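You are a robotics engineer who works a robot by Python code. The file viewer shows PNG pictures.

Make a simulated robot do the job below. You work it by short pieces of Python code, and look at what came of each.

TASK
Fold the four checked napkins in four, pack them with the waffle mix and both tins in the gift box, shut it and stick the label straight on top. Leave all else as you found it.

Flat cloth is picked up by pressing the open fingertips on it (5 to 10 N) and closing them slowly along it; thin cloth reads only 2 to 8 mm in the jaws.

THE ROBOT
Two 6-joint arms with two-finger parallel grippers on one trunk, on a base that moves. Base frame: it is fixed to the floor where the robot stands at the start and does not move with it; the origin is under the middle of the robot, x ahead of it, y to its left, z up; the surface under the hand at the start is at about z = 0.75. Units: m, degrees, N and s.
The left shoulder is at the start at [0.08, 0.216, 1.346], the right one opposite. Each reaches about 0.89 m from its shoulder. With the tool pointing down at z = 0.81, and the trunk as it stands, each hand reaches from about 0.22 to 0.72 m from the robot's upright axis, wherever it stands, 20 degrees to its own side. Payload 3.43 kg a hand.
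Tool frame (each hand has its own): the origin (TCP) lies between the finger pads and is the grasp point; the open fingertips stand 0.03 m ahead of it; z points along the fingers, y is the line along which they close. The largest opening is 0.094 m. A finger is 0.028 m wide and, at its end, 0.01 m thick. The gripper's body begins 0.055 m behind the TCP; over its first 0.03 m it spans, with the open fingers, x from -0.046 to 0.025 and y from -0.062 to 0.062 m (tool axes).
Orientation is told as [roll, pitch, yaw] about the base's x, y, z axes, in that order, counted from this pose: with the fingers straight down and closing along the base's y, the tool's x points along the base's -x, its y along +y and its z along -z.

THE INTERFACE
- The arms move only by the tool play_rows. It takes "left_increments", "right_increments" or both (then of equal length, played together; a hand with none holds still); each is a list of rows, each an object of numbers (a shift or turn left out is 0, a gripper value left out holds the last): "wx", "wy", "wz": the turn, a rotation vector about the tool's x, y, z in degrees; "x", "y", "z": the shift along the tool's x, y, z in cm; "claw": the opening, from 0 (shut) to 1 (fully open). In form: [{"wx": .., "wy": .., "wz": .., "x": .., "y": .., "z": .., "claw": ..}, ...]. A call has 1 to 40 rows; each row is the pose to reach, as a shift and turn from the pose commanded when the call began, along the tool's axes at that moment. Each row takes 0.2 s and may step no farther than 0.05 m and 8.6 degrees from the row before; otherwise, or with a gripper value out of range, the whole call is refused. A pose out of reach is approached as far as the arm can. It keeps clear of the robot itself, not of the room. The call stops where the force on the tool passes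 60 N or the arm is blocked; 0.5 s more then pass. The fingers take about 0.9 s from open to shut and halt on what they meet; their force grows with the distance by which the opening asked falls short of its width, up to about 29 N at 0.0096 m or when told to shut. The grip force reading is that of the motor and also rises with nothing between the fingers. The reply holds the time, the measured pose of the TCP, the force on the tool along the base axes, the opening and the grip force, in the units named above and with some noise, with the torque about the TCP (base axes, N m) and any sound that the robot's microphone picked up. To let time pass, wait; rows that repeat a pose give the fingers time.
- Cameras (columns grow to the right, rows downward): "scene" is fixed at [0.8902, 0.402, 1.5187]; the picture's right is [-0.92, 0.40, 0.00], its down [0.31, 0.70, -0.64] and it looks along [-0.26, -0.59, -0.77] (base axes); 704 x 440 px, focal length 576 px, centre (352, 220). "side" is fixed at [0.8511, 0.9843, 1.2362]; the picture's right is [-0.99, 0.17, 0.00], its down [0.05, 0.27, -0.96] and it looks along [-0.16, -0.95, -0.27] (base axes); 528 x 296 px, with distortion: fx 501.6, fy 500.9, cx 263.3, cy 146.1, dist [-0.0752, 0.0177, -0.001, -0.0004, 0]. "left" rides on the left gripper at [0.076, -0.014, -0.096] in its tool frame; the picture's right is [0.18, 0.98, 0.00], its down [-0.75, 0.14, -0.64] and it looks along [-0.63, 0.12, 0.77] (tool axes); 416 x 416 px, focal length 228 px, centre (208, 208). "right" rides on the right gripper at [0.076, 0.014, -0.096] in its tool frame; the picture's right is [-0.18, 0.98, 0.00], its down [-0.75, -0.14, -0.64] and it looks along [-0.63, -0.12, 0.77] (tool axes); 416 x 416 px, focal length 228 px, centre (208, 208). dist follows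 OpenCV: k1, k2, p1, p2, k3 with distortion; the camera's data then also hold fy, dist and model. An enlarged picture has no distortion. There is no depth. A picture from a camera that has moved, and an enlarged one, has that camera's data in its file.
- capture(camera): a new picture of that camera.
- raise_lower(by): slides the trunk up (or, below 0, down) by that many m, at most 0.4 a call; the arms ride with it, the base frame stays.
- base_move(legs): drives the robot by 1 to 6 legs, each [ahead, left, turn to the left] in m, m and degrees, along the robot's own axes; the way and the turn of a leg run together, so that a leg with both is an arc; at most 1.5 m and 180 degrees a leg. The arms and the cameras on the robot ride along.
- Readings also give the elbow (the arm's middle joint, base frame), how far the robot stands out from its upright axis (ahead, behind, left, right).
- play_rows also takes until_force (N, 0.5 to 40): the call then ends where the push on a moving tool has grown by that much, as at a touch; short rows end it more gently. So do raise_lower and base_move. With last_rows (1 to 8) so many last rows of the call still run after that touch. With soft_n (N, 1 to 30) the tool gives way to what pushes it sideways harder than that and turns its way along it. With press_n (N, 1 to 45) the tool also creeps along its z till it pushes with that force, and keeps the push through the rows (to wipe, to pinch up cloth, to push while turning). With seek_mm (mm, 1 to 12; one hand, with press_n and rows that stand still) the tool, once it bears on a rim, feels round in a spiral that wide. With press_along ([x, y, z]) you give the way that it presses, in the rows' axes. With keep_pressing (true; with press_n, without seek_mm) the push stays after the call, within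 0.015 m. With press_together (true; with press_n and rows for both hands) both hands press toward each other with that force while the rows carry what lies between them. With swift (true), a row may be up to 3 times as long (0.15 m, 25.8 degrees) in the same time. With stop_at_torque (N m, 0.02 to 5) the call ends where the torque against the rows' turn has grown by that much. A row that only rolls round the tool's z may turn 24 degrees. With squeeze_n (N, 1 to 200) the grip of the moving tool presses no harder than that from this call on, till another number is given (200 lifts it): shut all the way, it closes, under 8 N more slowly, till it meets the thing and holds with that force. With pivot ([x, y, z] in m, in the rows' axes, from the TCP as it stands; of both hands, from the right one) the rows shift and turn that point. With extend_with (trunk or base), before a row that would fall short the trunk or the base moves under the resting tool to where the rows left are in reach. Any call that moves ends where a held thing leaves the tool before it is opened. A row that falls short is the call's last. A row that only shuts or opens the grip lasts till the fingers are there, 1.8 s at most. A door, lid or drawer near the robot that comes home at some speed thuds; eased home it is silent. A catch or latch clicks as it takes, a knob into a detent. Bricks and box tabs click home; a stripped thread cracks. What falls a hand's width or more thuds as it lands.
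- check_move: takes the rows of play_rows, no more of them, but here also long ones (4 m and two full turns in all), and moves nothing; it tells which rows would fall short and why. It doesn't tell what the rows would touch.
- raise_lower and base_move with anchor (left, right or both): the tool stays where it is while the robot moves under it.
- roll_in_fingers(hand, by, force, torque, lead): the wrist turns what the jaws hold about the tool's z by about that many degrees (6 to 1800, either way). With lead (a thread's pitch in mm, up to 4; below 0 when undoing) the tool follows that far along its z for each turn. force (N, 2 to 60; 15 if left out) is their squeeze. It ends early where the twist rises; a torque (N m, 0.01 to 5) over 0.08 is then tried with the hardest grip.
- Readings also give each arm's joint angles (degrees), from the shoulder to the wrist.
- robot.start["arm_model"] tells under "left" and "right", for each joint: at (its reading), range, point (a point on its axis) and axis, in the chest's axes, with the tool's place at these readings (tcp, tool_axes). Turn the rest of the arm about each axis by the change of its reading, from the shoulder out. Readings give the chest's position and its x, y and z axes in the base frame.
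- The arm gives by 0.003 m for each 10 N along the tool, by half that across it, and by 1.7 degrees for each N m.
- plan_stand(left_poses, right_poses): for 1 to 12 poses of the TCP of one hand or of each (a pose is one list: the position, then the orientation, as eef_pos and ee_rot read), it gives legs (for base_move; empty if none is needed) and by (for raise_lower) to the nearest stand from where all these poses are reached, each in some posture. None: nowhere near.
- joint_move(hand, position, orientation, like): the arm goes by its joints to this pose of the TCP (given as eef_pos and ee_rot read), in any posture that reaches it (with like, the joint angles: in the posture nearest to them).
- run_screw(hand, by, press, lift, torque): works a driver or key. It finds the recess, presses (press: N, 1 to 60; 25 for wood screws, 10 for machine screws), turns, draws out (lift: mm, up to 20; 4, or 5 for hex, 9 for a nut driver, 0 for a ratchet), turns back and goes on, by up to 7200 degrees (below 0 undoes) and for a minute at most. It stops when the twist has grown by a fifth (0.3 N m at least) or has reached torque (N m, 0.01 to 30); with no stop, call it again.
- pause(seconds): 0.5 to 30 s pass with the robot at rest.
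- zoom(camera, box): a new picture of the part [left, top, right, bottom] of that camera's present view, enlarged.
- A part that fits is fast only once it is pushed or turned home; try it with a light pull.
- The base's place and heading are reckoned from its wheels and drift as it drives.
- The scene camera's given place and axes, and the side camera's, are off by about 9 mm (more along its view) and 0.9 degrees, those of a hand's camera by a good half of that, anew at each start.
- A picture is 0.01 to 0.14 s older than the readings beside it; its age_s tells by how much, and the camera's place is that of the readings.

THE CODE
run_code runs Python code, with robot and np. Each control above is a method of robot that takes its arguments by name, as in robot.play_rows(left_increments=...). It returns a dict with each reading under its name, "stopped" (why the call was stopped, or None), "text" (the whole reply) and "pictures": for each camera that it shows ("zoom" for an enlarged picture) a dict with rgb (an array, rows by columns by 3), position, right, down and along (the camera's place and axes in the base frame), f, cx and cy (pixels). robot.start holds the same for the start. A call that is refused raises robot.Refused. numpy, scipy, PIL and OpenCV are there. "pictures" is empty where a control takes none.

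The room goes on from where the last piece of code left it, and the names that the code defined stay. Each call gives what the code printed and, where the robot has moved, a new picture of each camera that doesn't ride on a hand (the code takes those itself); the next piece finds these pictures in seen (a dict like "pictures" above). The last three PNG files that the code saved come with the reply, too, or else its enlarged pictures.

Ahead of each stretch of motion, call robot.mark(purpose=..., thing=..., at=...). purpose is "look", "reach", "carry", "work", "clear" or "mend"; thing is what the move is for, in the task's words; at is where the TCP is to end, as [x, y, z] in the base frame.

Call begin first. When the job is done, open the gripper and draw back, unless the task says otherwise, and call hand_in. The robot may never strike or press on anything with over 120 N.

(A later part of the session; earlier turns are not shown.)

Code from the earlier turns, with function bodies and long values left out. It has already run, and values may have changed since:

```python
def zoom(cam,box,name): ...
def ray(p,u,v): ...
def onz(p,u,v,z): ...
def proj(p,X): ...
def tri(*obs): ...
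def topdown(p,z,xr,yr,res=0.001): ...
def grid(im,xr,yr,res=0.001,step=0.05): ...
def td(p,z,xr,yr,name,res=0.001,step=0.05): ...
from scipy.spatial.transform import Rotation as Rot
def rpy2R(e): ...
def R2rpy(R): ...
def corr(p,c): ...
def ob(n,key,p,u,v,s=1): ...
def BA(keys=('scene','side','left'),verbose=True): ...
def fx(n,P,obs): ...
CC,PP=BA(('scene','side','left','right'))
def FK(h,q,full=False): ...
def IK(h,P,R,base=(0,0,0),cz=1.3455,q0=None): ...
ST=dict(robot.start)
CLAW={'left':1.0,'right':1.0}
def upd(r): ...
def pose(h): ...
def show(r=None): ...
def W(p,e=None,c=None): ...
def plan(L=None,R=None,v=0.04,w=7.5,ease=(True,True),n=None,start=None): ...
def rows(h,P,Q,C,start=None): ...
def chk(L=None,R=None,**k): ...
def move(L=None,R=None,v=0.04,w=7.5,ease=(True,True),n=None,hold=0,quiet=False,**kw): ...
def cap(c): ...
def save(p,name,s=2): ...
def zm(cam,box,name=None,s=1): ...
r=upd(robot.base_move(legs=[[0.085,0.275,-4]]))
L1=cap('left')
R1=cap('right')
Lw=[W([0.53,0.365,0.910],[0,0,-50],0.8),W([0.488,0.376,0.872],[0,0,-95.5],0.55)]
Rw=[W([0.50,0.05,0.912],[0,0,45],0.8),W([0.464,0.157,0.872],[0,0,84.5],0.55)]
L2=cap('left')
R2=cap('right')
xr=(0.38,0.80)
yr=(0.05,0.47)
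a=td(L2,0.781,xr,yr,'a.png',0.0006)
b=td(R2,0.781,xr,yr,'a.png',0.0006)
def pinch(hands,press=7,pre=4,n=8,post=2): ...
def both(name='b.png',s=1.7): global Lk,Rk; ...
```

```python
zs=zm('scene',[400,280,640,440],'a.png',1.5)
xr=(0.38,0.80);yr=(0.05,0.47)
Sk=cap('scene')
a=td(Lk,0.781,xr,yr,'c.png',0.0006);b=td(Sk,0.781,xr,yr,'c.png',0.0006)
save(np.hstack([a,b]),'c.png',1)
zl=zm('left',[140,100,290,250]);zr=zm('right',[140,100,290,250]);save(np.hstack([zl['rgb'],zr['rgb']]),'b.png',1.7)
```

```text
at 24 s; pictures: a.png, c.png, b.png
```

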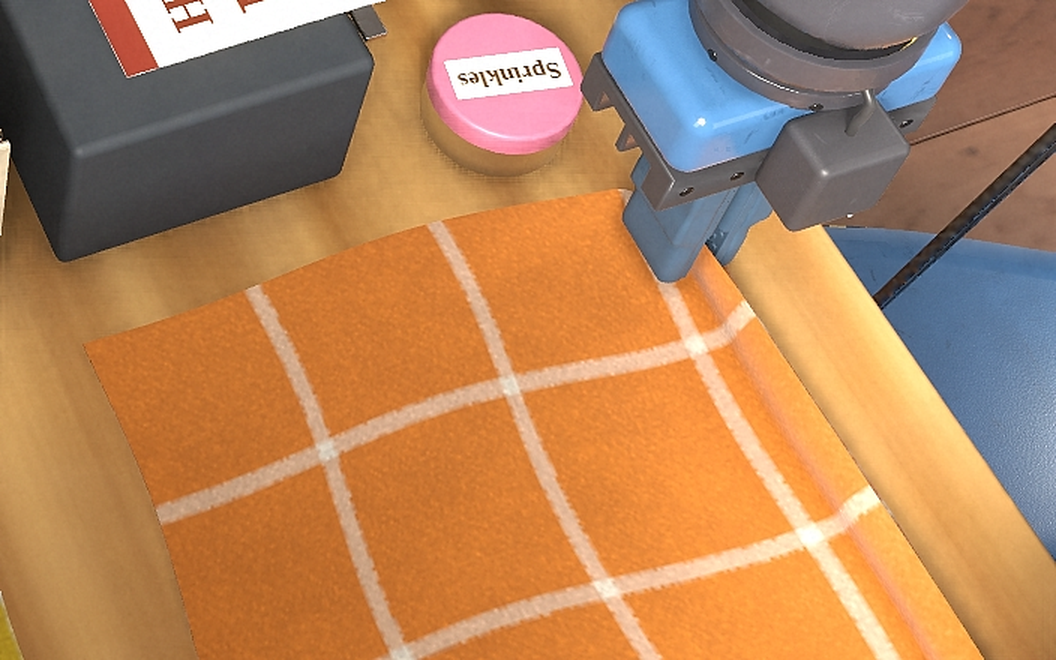

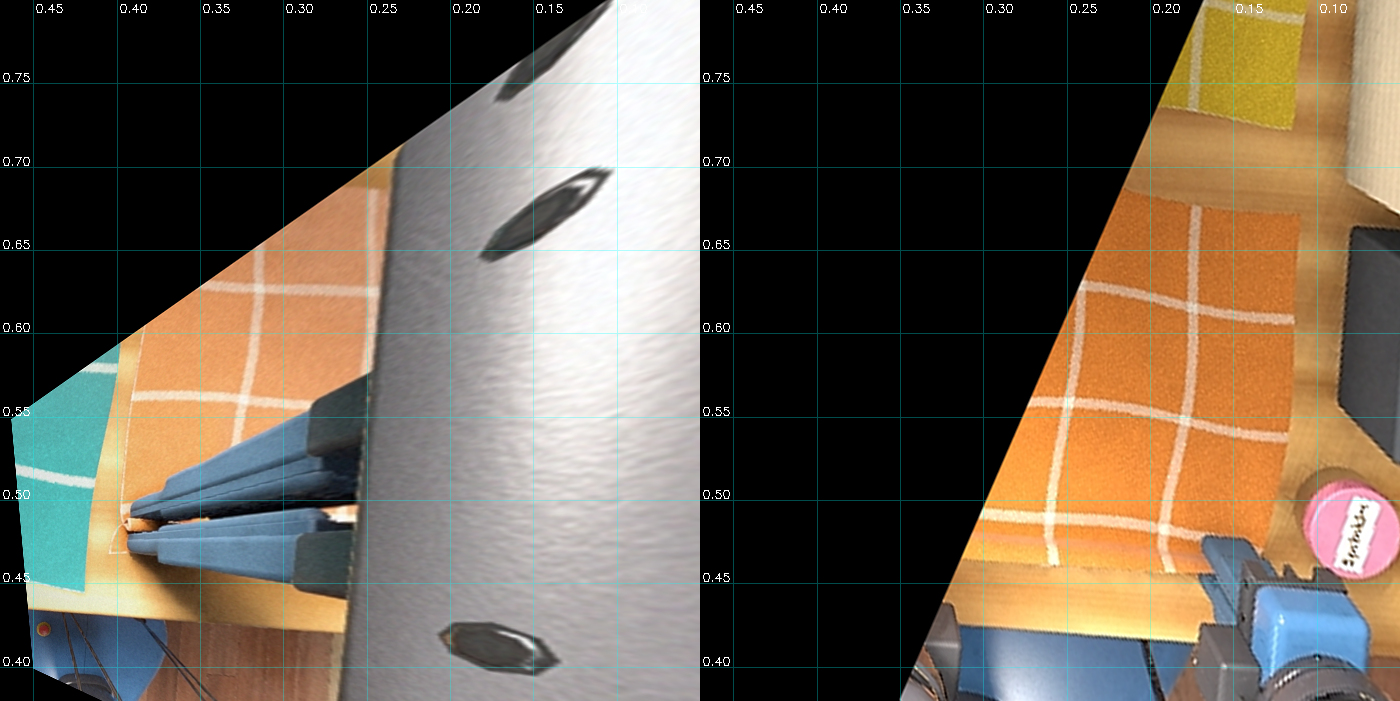

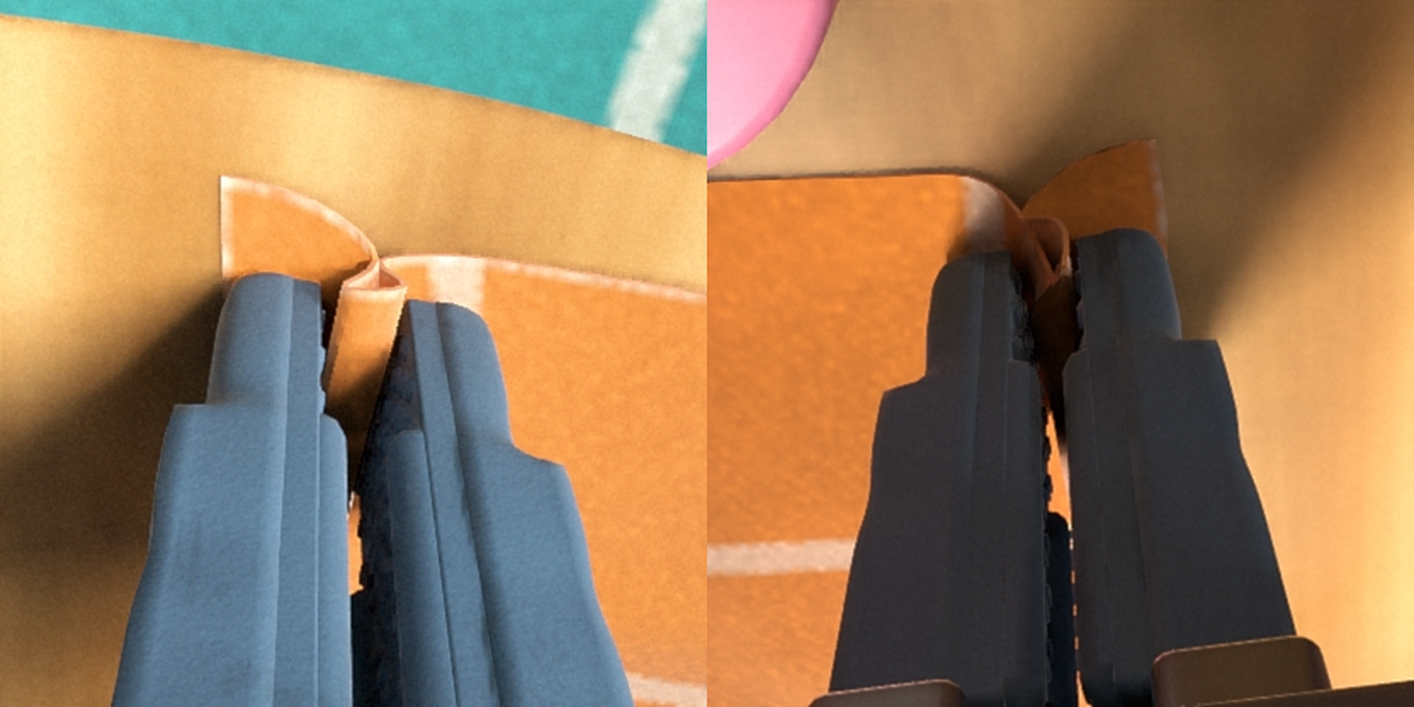

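```python
def tiltR(yaw,u,t):
    # tool at given yaw, leaned so that the hand leads along horizontal unit vector u by t degrees
    ax=np.cross([0,0,1.],[u[0],u[1],0]);return Rot.from_rotvec(ax*np.radians(t)).as_matrix()@rpy2R([0,0,yaw])
def tipW(tip,R,c=None): return W(np.array(tip)-0.03*R[:,2],R,c)
def arc(h,dist,u,yaw,H,zend,tilt,K=6,dv=(0,0)):
    p,Q=pose(h);t0=p+0.03*Q[:,2];out=[]
    for i in range(1,K+1):
        a=np.pi*i/K;s=(1-np.cos(a))/2
        tip=np.array([t0[0]+(u[0]*dist+dv[0])*s,t0[1]+(u[1]*dist+dv[1])*s,t0[2]+(zend-t0[2])*s+H*np.sin(a)])
        out.append(tipW(tip,tiltR(yaw,u,tilt*i/K)))
    return out
u=np.array([np.cos(np.radians(-5.6)),np.sin(np.radians(-5.6))])
Lw=arc('left',0.138,u,-95.5,0.052,0.797,20);Rw=arc('right',0.138,u,84.5,0.052,0.797,20)
chk(Lw,Rw,v=0.02)
robot.mark(purpose='work',thing='orange checked napkin',at=list(Lw[-1][0]))
move(Lw,Rw,v=0.02)
both();zm('scene',[380,280,620,440],'a.png',1.5);zm('side',[250,190,450,296],'c.png',2)
```

```text
12 rows: every row is in reach
t 26.6 stopped: None base [0.0923, 0.2713, -4.0] chest 1.3859
  left [0.6315, 0.3653, 0.8211] [-20.0, 0.0, -95.4] F [-1.0, -0.7, -1.0] open 0.0082 gf 24.1
  right [0.6119, 0.1429, 0.8221] [20.3, 0.0, 84.6] F [-0.1, 0.1, 0.7] open 0.0067 gf 23.9
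  > left joints allow a turn about the tool's z of: [90.0, -250.0]
  > right joints allow a turn about the tool's z of: [240.0, -90.0]
at 27 s; pictures: scene, side, b.png, a.png, c.png
```

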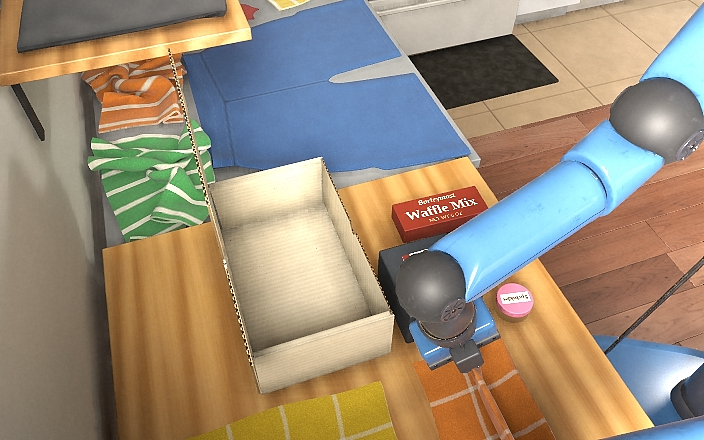

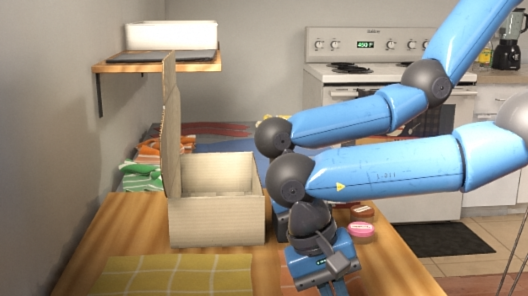

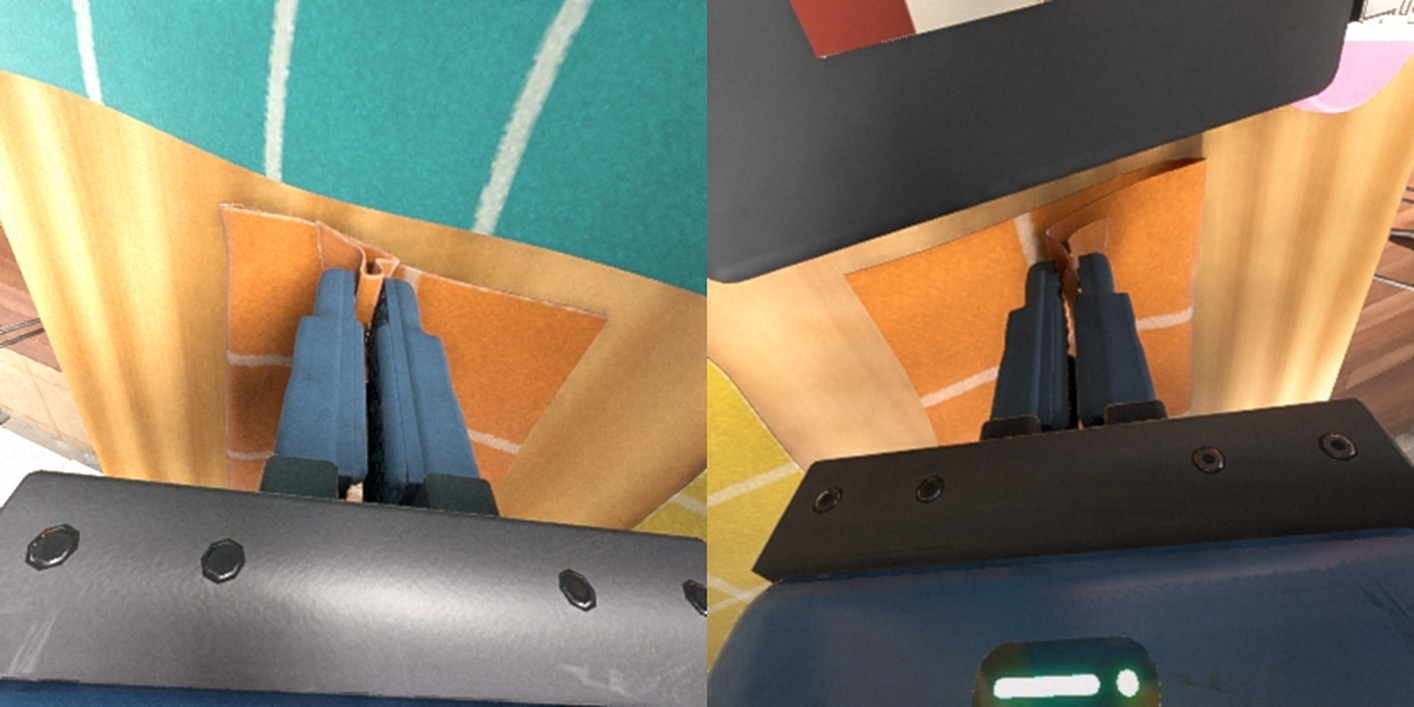

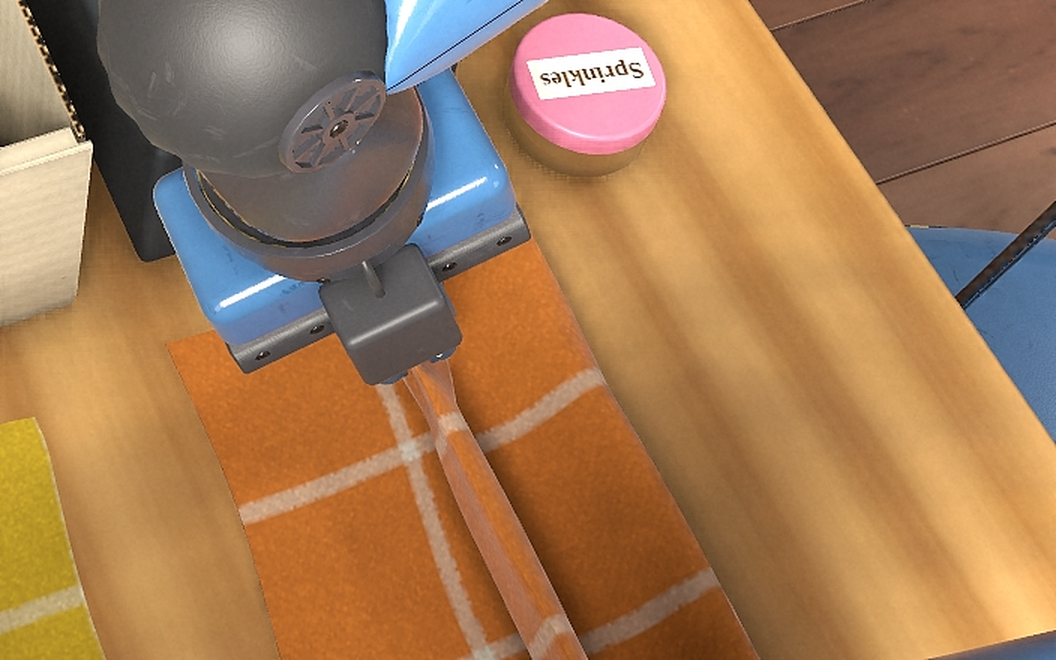

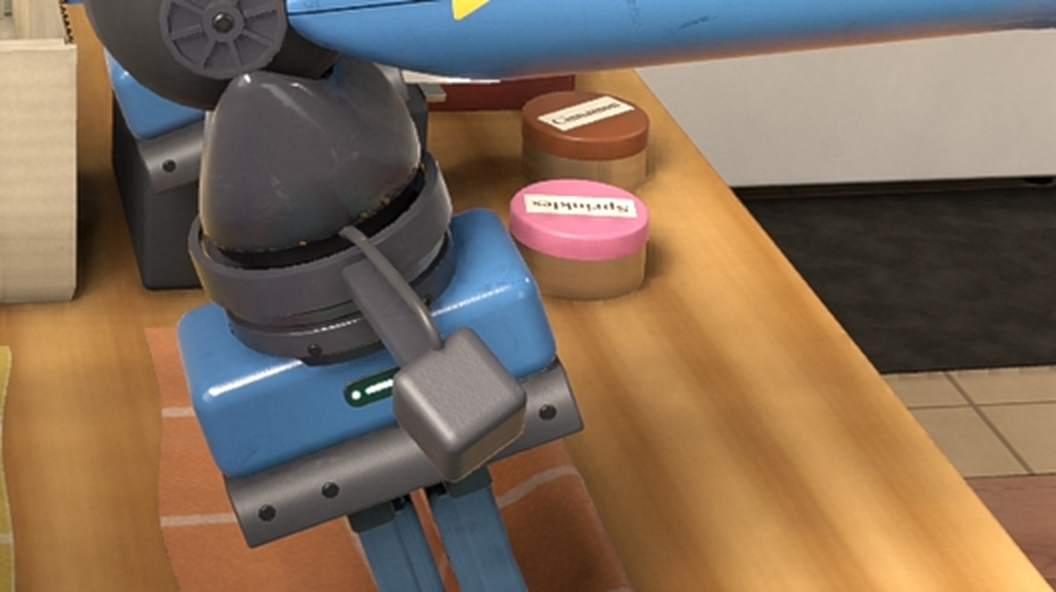

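```python
zl=zm('left',[115,85,265,235]);zr=zm('right',[165,60,315,210]);save(np.hstack([zl['rgb'],zr['rgb']]),'b.png',1.8)
zm('scene',[440,360,560,440],'a.png',1.5)
print(onz(Lk,222/1.7,206/1.7,0.783),onz(Lk,608/1.7,319/1.7,0.781),onz(Rk,(845-707)/1.7,273/1.7,0.781),onz(Rk,(1206-707)/1.7,159/1.7,0.783))
```

```text
[0.5615 0.3873 0.783 ] [0.6946 0.3793 0.781 ] [0.6687 0.1104 0.781 ] [0.5361 0.1234 0.783 ]
at 27 s; pictures: b.png, a.png
```

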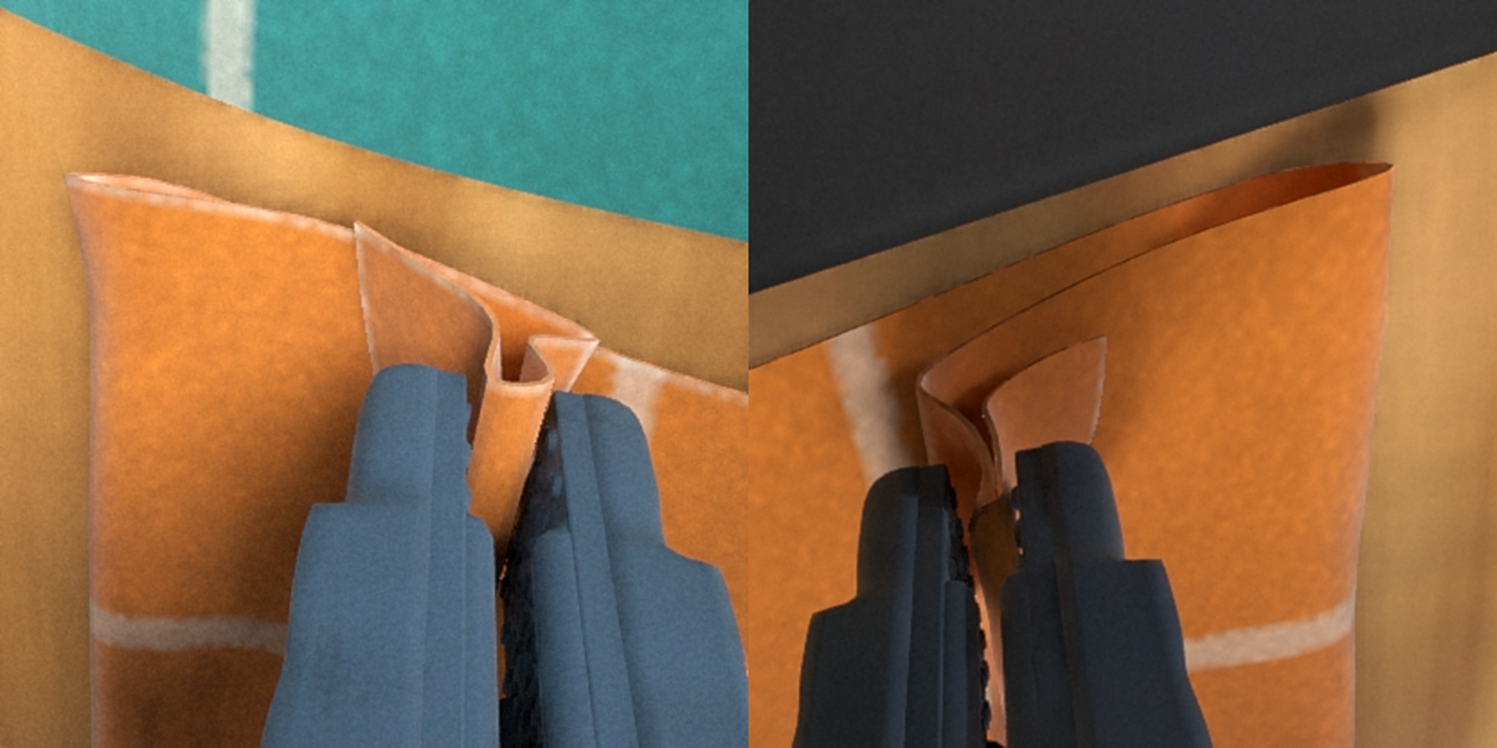

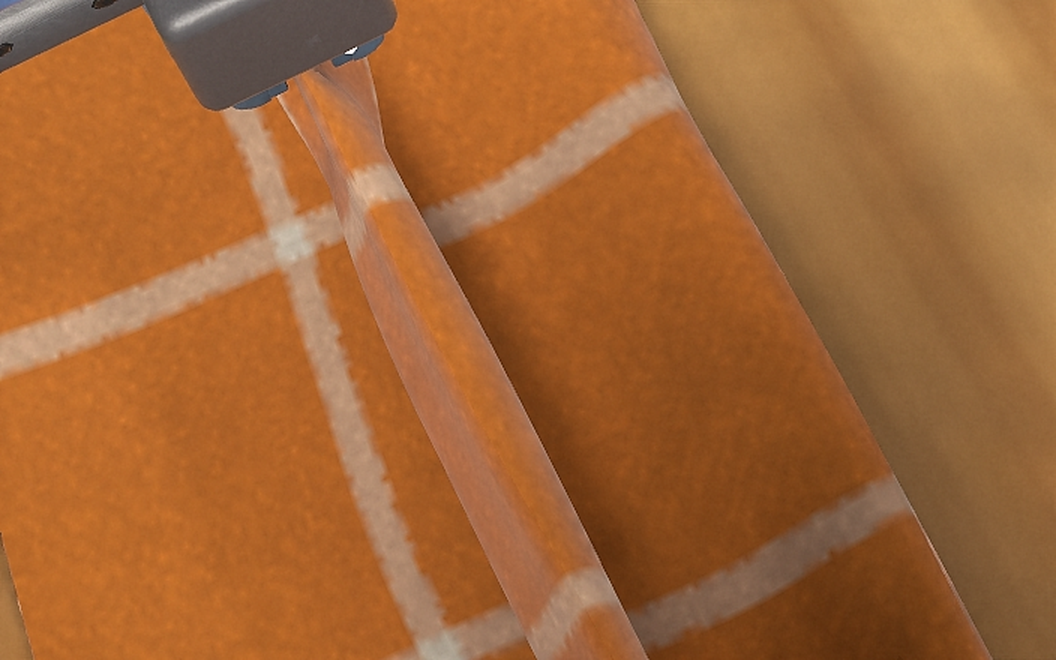

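```python
def tip(h):
    p,Q=pose(h);return p+0.03*Q[:,2]
U=np.array([u[0],u[1],0])
Lw=[tipW(tip('left')+U*0.012+[0,0,0.002],rpy2R([0,0,-95.5]),0.9)];Rw=[tipW(tip('right')+U*0.012+[0,0,0.002],rpy2R([0,0,84.5]),0.9)]
robot.mark(purpose='clear',thing='orange checked napkin',at=list(Lw[-1][0]))
move(Lw,Rw,n=6)
both();zm('scene',[380,280,620,440],'a.png',1.5)
```

```text
t 28.3 stopped: None base [0.0923, 0.2713, -4.0] chest 1.3859
  left [0.633, 0.3648, 0.8244] [-0.2, 0.2, -95.3] F [-0.8, -0.9, -0.9] open 0.0847 gf 0.1
  right [0.6143, 0.1426, 0.8258] [-0.1, 0.1, 84.2] F [-0.2, -0.5, 0.9] open 0.0845 gf 0.0
  > left joints allow a turn about the tool's z of: [90.0, -250.0]
  > right joints allow a turn about the tool's z of: [240.0, -100.0]
at 28 s; pictures: scene, side, b.png, a.png
```

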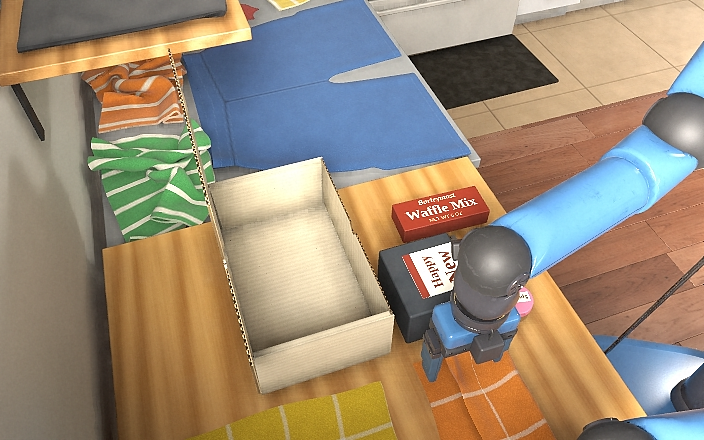

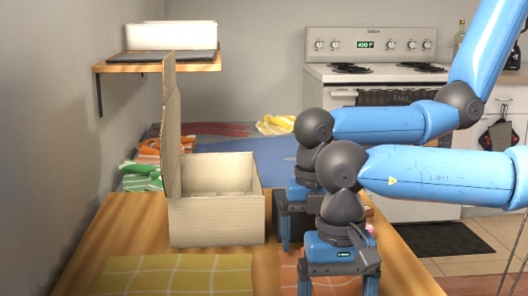

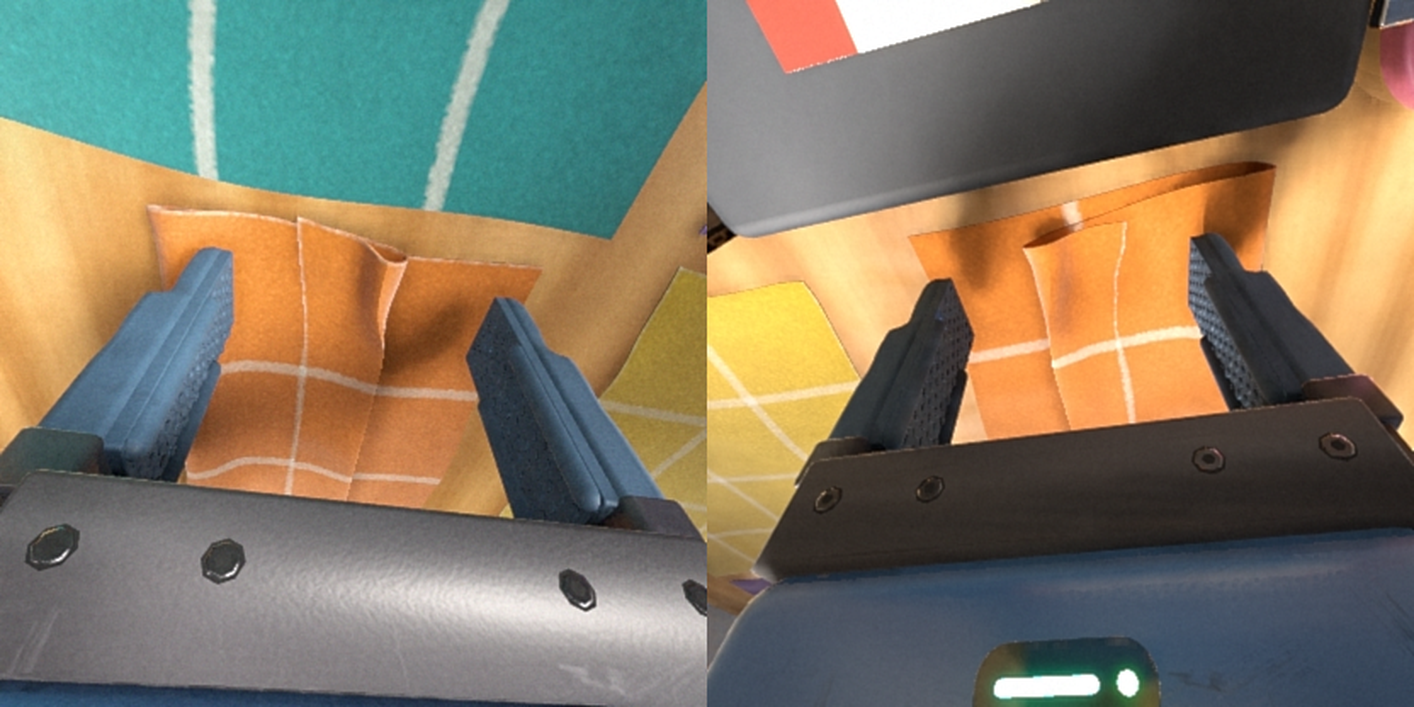

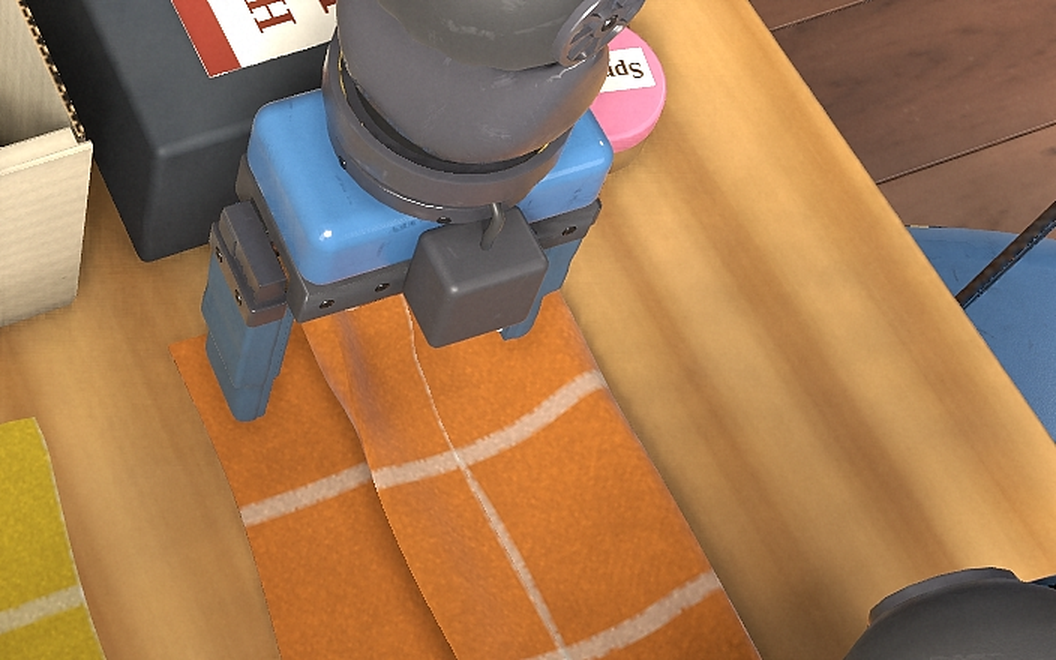

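```python
xr=(0.50,0.74);yr=(0.27,0.43)
a=td(Lk,0.784,xr,yr,'c.png',0.0003,0.02);b=td(Rk,0.784,xr,(0.08,0.24),'c.png',0.0003,0.02)
save(np.hstack([a,b]),'c.png',1)
```

```text
at 28 s; pictures: c.png
```

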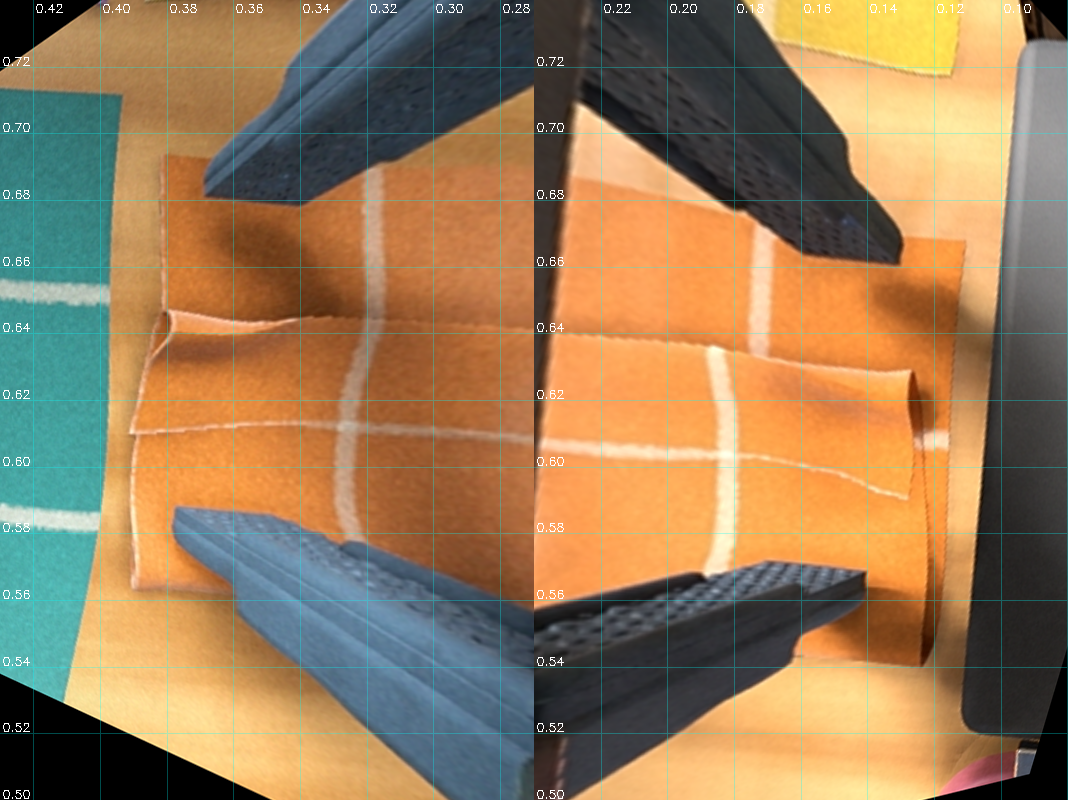

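```python
RL=rpy2R([0,0,-95.5]);RR=rpy2R([0,0,84.5])
robot.mark(purpose='mend',thing='orange checked napkin',at=[0.65,0.36,0.812])
move([tipW([0.618,0.364,0.803],RL,0.3),tipW([0.609,0.364,0.799],RL,0.13),tipW([0.608,0.364,0.785],RL,0.13)],
     [tipW([0.602,0.152,0.803],RR,0.3),tipW([0.595,0.152,0.799],RR,0.13),tipW([0.594,0.152,0.785],RR,0.13)],v=0.007,quiet=True)
def pressrows(seq,press=6,**kw):
    # seq: {hand:[(world shift, claw),...]}
    k={}
    for h,s in seq.items():
        p,Q=pose(h);k[h+'_increments']=rows(h,[p+np.array(d) for d,c in s],[Q]*len(s),[c for d,c in s]);CLAW[h]=s[-1][1]
    r=upd(robot.play_rows(press_n=press,**k,**kw));show(r);return r
s=[(U*0,0.13)]*3+[(U*0.041*t,0.13+0.87*t) for t in np.linspace(0,1,11)[1:]]
pressrows({'left':s,'right':s},press=5)
both();zm('scene',[380,280,620,440],'a.png',1.5)
```

```text
t 33.3 stopped: None base [0.0923, 0.2713, -4.0] chest 1.3859
  left [0.6494, 0.36, 0.8115] [-0.3, -0.1, -95.4] F [-2.7, -1.2, 4.1] open 0.0936 gf 0.1
  right [0.6335, 0.1482, 0.8119] [-0.4, -0.5, 84.6] F [-2.2, 0.9, 2.6] open 0.0934 gf 0.0
  > left joints allow a turn about the tool's z of: [90.0, -250.0]
  > right joints allow a turn about the tool's z of: [240.0, -90.0]
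at 34 s; pictures: scene, side, b.png, a.png
```

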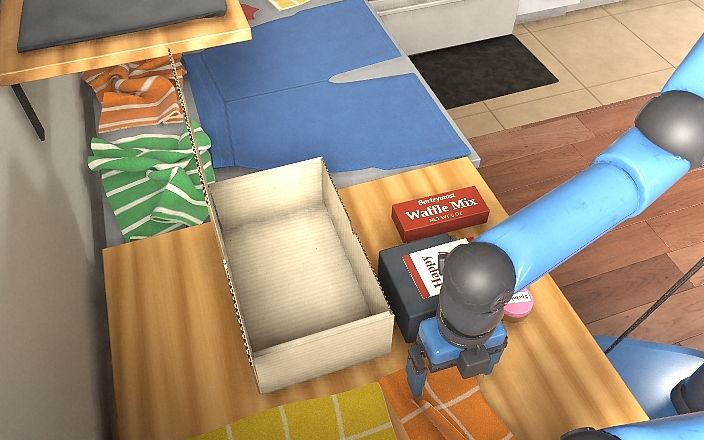

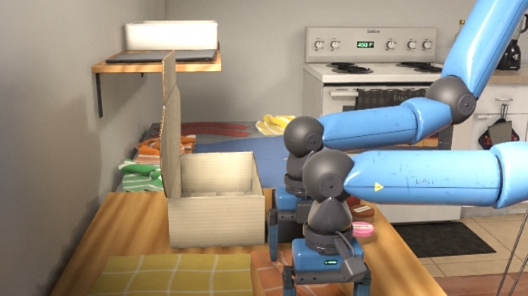

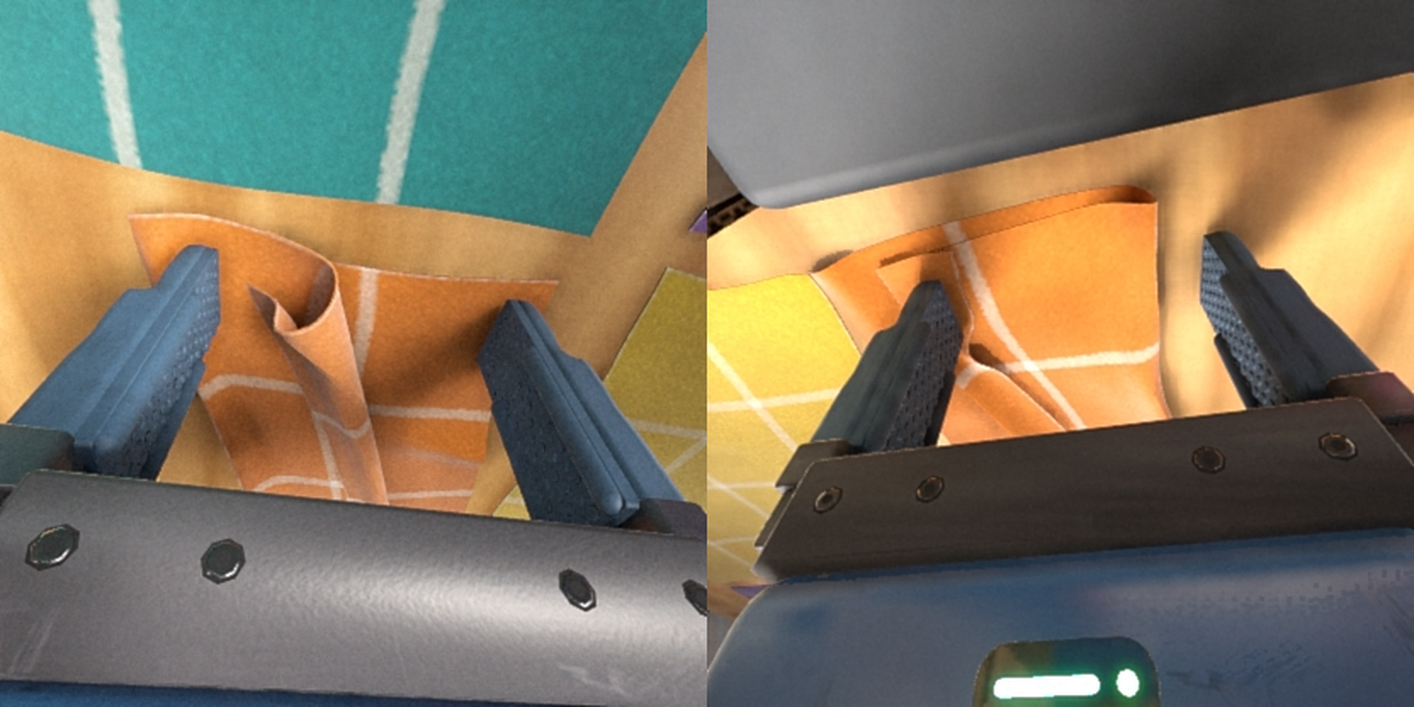

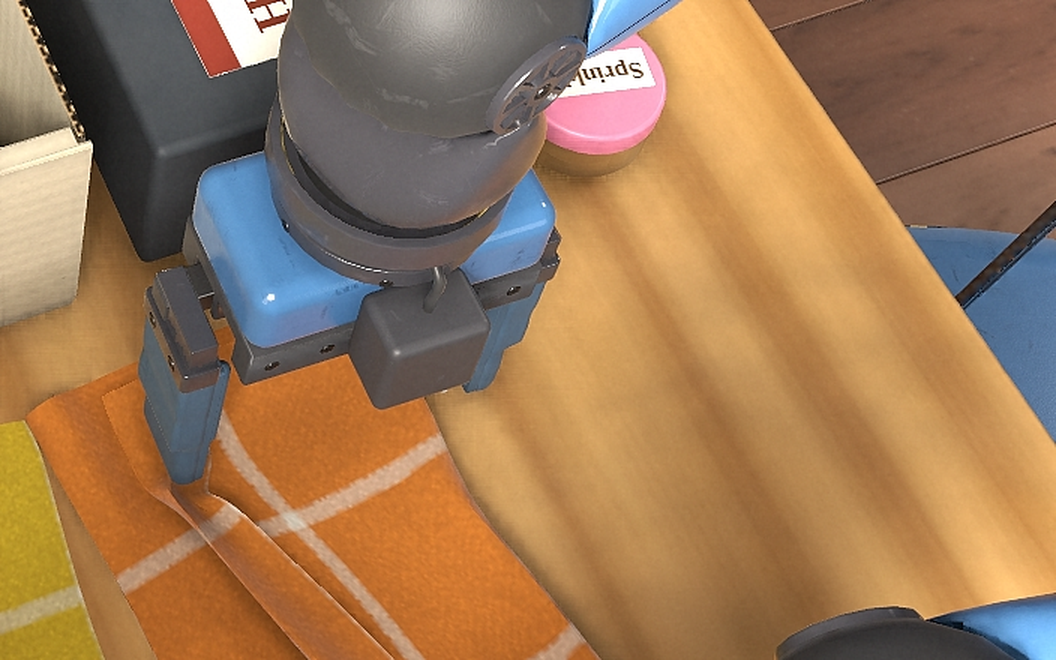

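```python
robot.mark(purpose='mend',thing='orange checked napkin',at=[0.655,0.365,0.89])
move([tipW([0.649,0.360,0.82],RL,1.0),tipW([0.655,0.365,0.86],RL,1.0)],[tipW([0.6335,0.148,0.82],RR,1.0),tipW([0.655,0.150,0.86],RR,1.0)],v=0.025)
both();zm('scene',[340,280,580,440],'a.png',1.5)
xr=(0.50,0.80);yr=(0.07,0.43)
a=td(Lk,0.783,xr,yr,'c.png',0.0005,0.02);b=td(Rk,0.783,xr,yr,'c.png',0.0005,0.02)
save(np.hstack([a,b]),'c.png',1)
```

```text
t 35.3 stopped: None base [0.0923, 0.2713, -4.0] chest 1.3859
  left [0.6545, 0.3663, 0.8874] [0.1, -0.2, -95.9] F [-1.1, -1.4, -2.5] open 0.0938 gf 0.0
  right [0.6566, 0.1501, 0.8887] [0.2, 0.3, 84.6] F [1.0, 1.1, -0.2] open 0.0936 gf 0.1
  > left joints allow a turn about the tool's z of: [90.0, -250.0]
  > right joints allow a turn about the tool's z of: [240.0, -90.0]
at 35 s; pictures: scene, side, b.png, a.png, c.png
```

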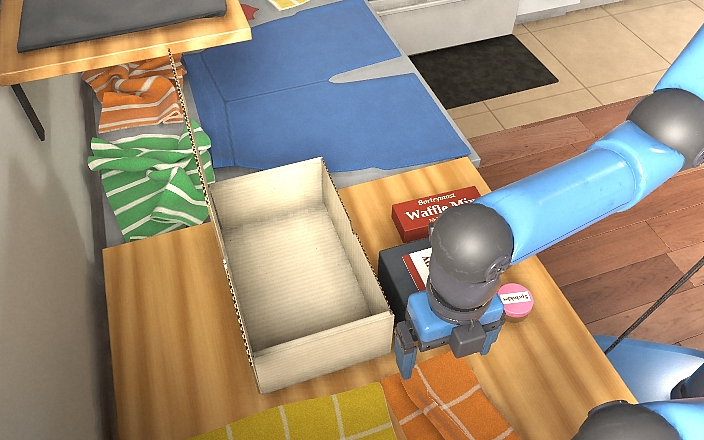

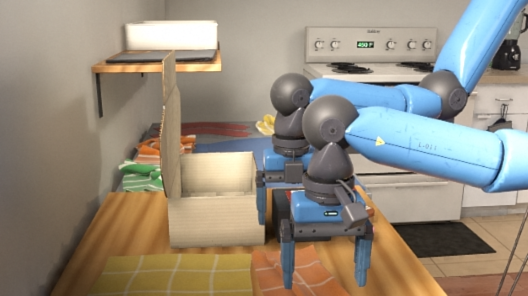

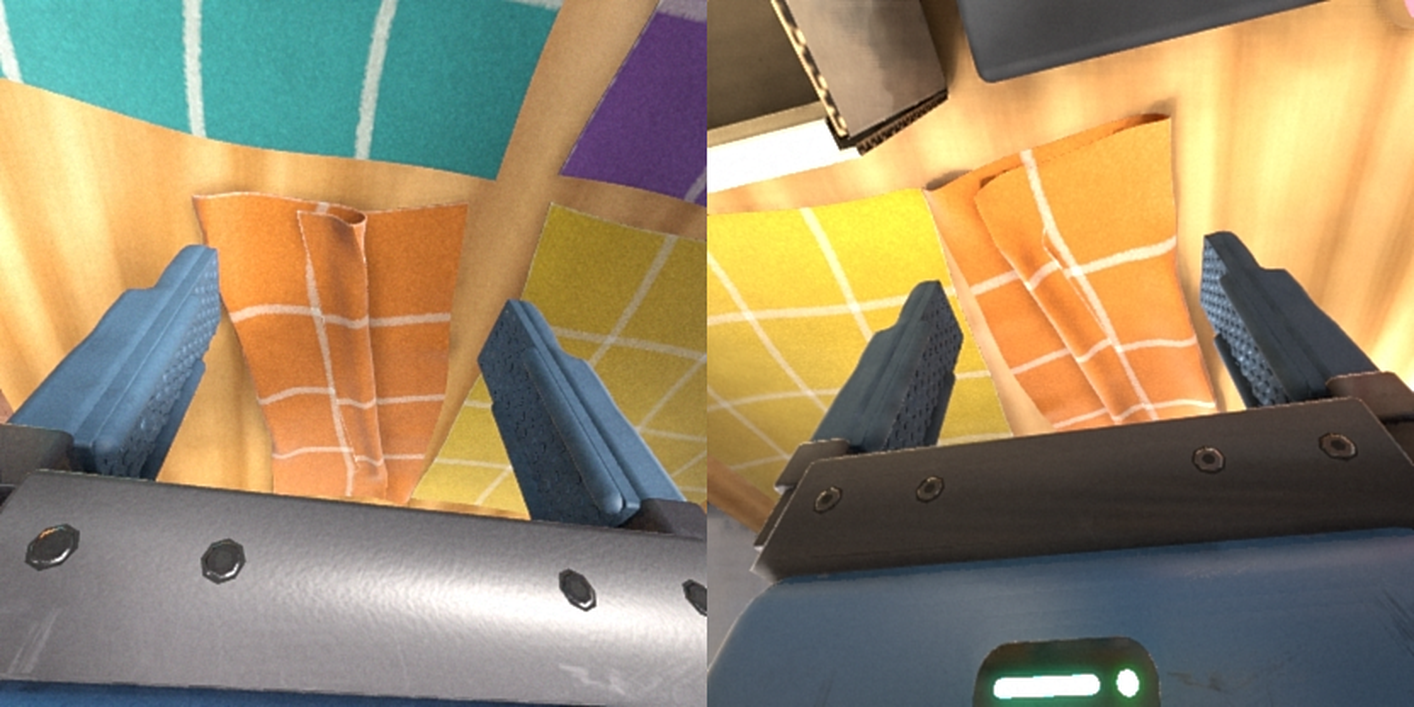

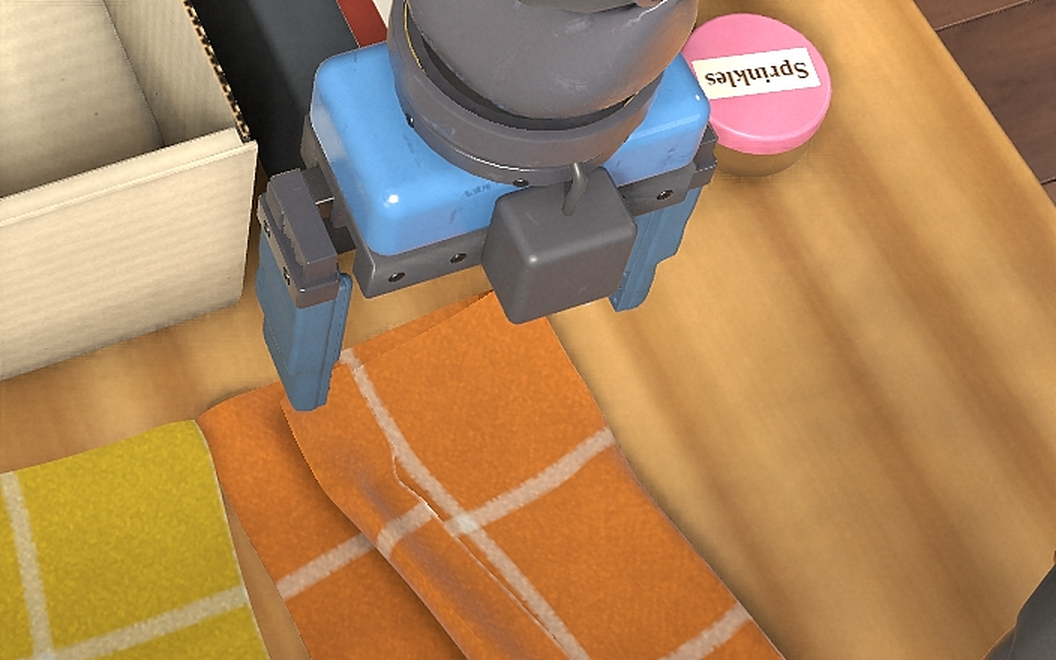

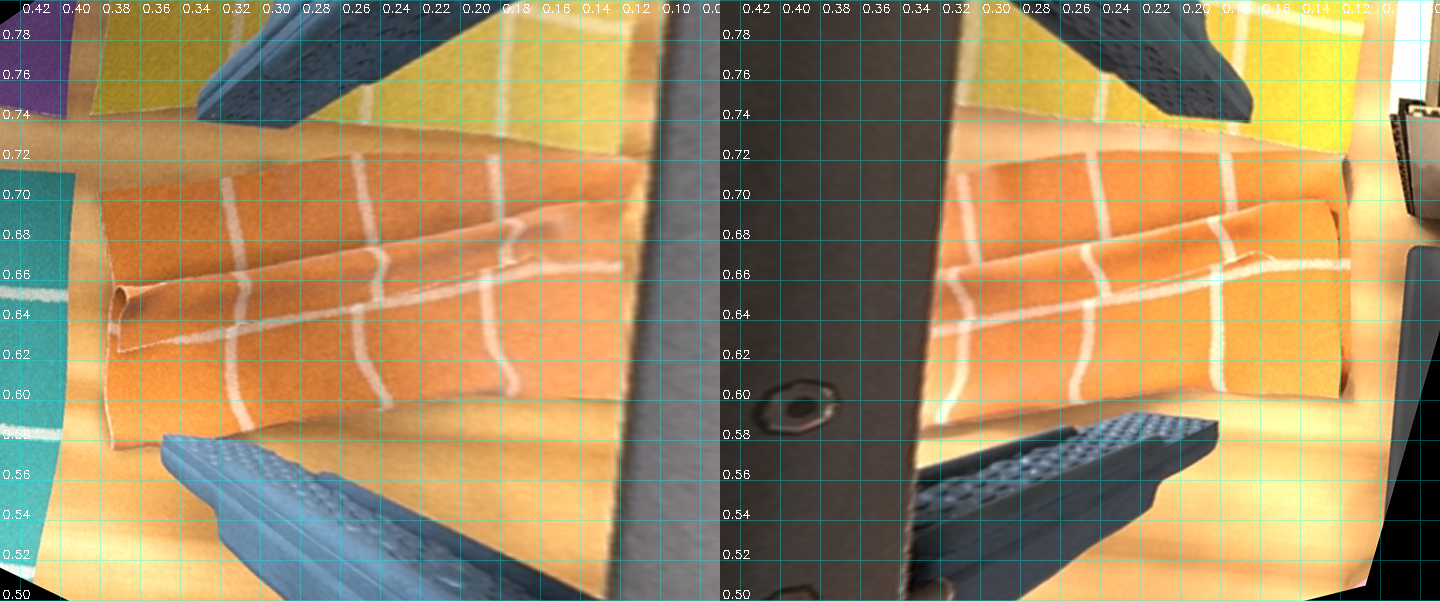

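```python
RL=rpy2R([0,0,8]);RR=rpy2R([0,0,0]);c0=0.46
Lw=[tipW([0.60,0.343,0.825],RL,c0),tipW([0.596,0.340,0.786],RL,c0)];Rw=[tipW([0.62,0.162,0.825],RR,c0),tipW([0.619,0.162,0.786],RR,c0)]
chk(Lw,Rw)
robot.mark(purpose='mend',thing='orange checked napkin',at=[0.596,0.34,0.812])
move(Lw,Rw,v=[0.04,0.015])
both()
```

```text
17 rows: every row is in reach
t 39.7 stopped: None base [0.0923, 0.2713, -4.0] chest 1.3859
  left [0.5968, 0.3399, 0.8149] [0.0, -0.3, 8.0] F [-2.9, -0.7, -1.4] open 0.043 gf 0.1
  right [0.6189, 0.1622, 0.8154] [-0.2, 0.1, -0.1] F [0.0, 0.1, 1.5] open 0.042 gf 0.0
  > left joints allow a turn about the tool's z of: [200.0, -140.0]
  > right joints allow a turn about the tool's z of: [150.0, -180.0]
at 40 s; pictures: scene, side, b.png
```

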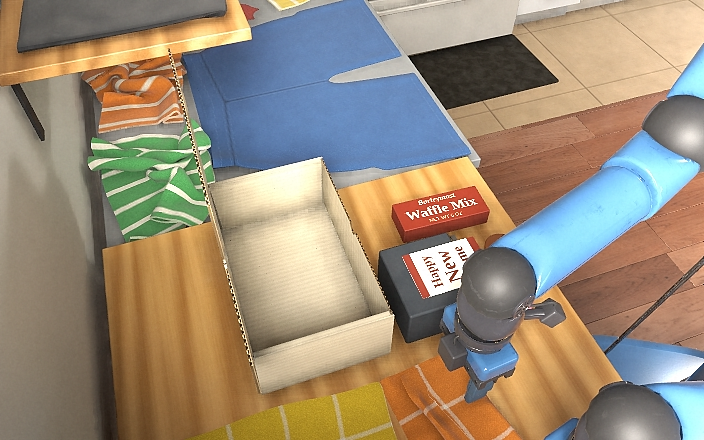

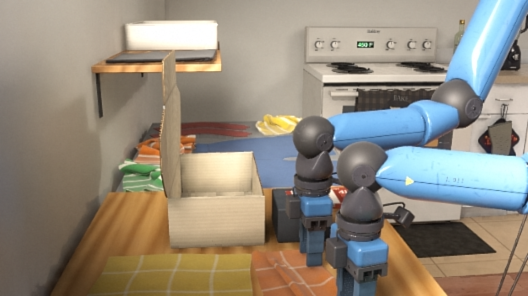

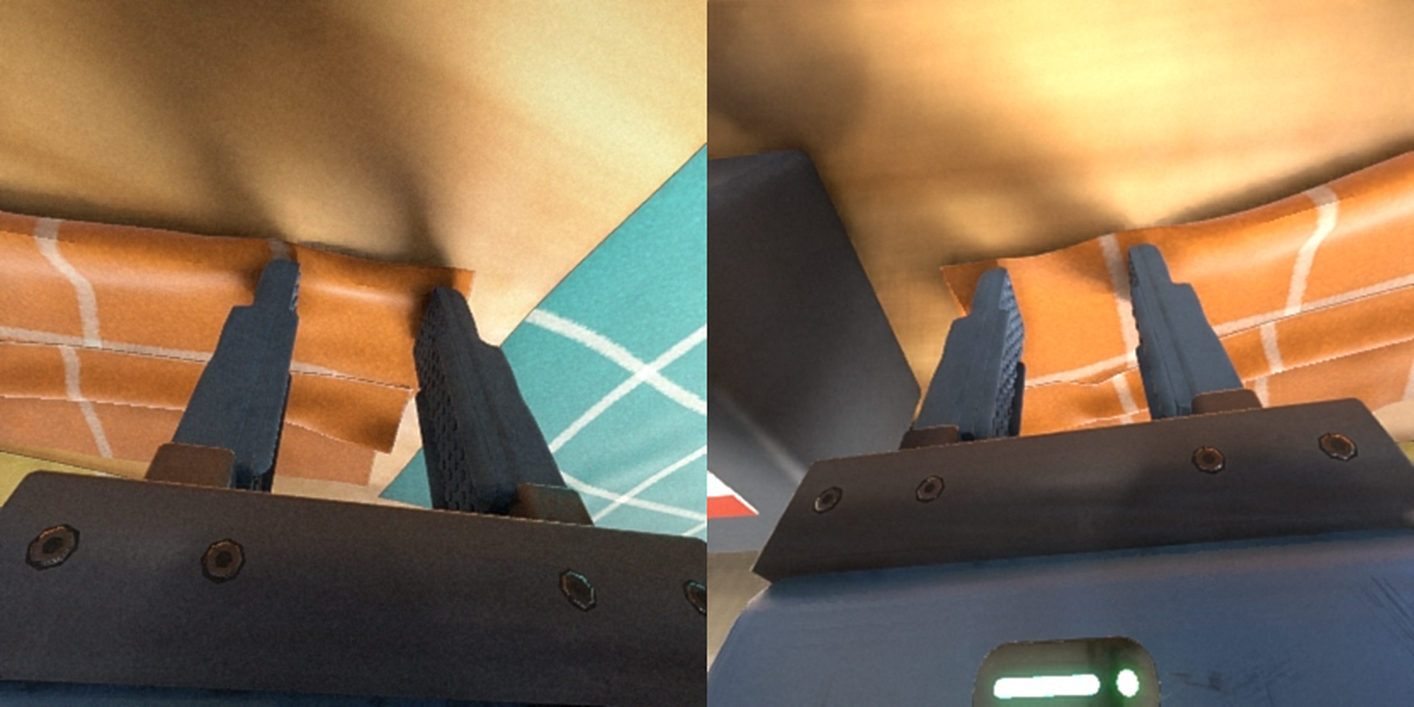

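```python
dirv=np.array([-0.125,0.992,0])
def cl(d,c0,n=8,pre=4): return [(d*0,c0)]*pre+[(d*t,c0*(1-t)) for t in np.linspace(0,1,n+1)[1:]]+[(d,0.0)]
pressrows({'left':cl(-dirv*0.016,c0),'right':cl(dirv*0.016,c0)},press=7)
both();zm('scene',[340,280,580,440],'a.png',1.5)
```

```text
t 42.7 stopped: None base [0.0923, 0.2713, -4.0] chest 1.386
  left [0.5982, 0.3239, 0.8116] [0.4, -0.4, 8.0] F [-2.0, 2.6, 8.5] open 0.0062 gf 4.2
  right [0.6168, 0.1778, 0.8117] [0.0, 0.0, -0.3] F [0.5, -1.9, 6.0] open 0.0074 gf 2.9
  > left joints allow a turn about the tool's z of: [200.0, -140.0]
  > right joints allow a turn about the tool's z of: [150.0, -180.0]
at 43 s; pictures: scene, side, b.png, a.png
```

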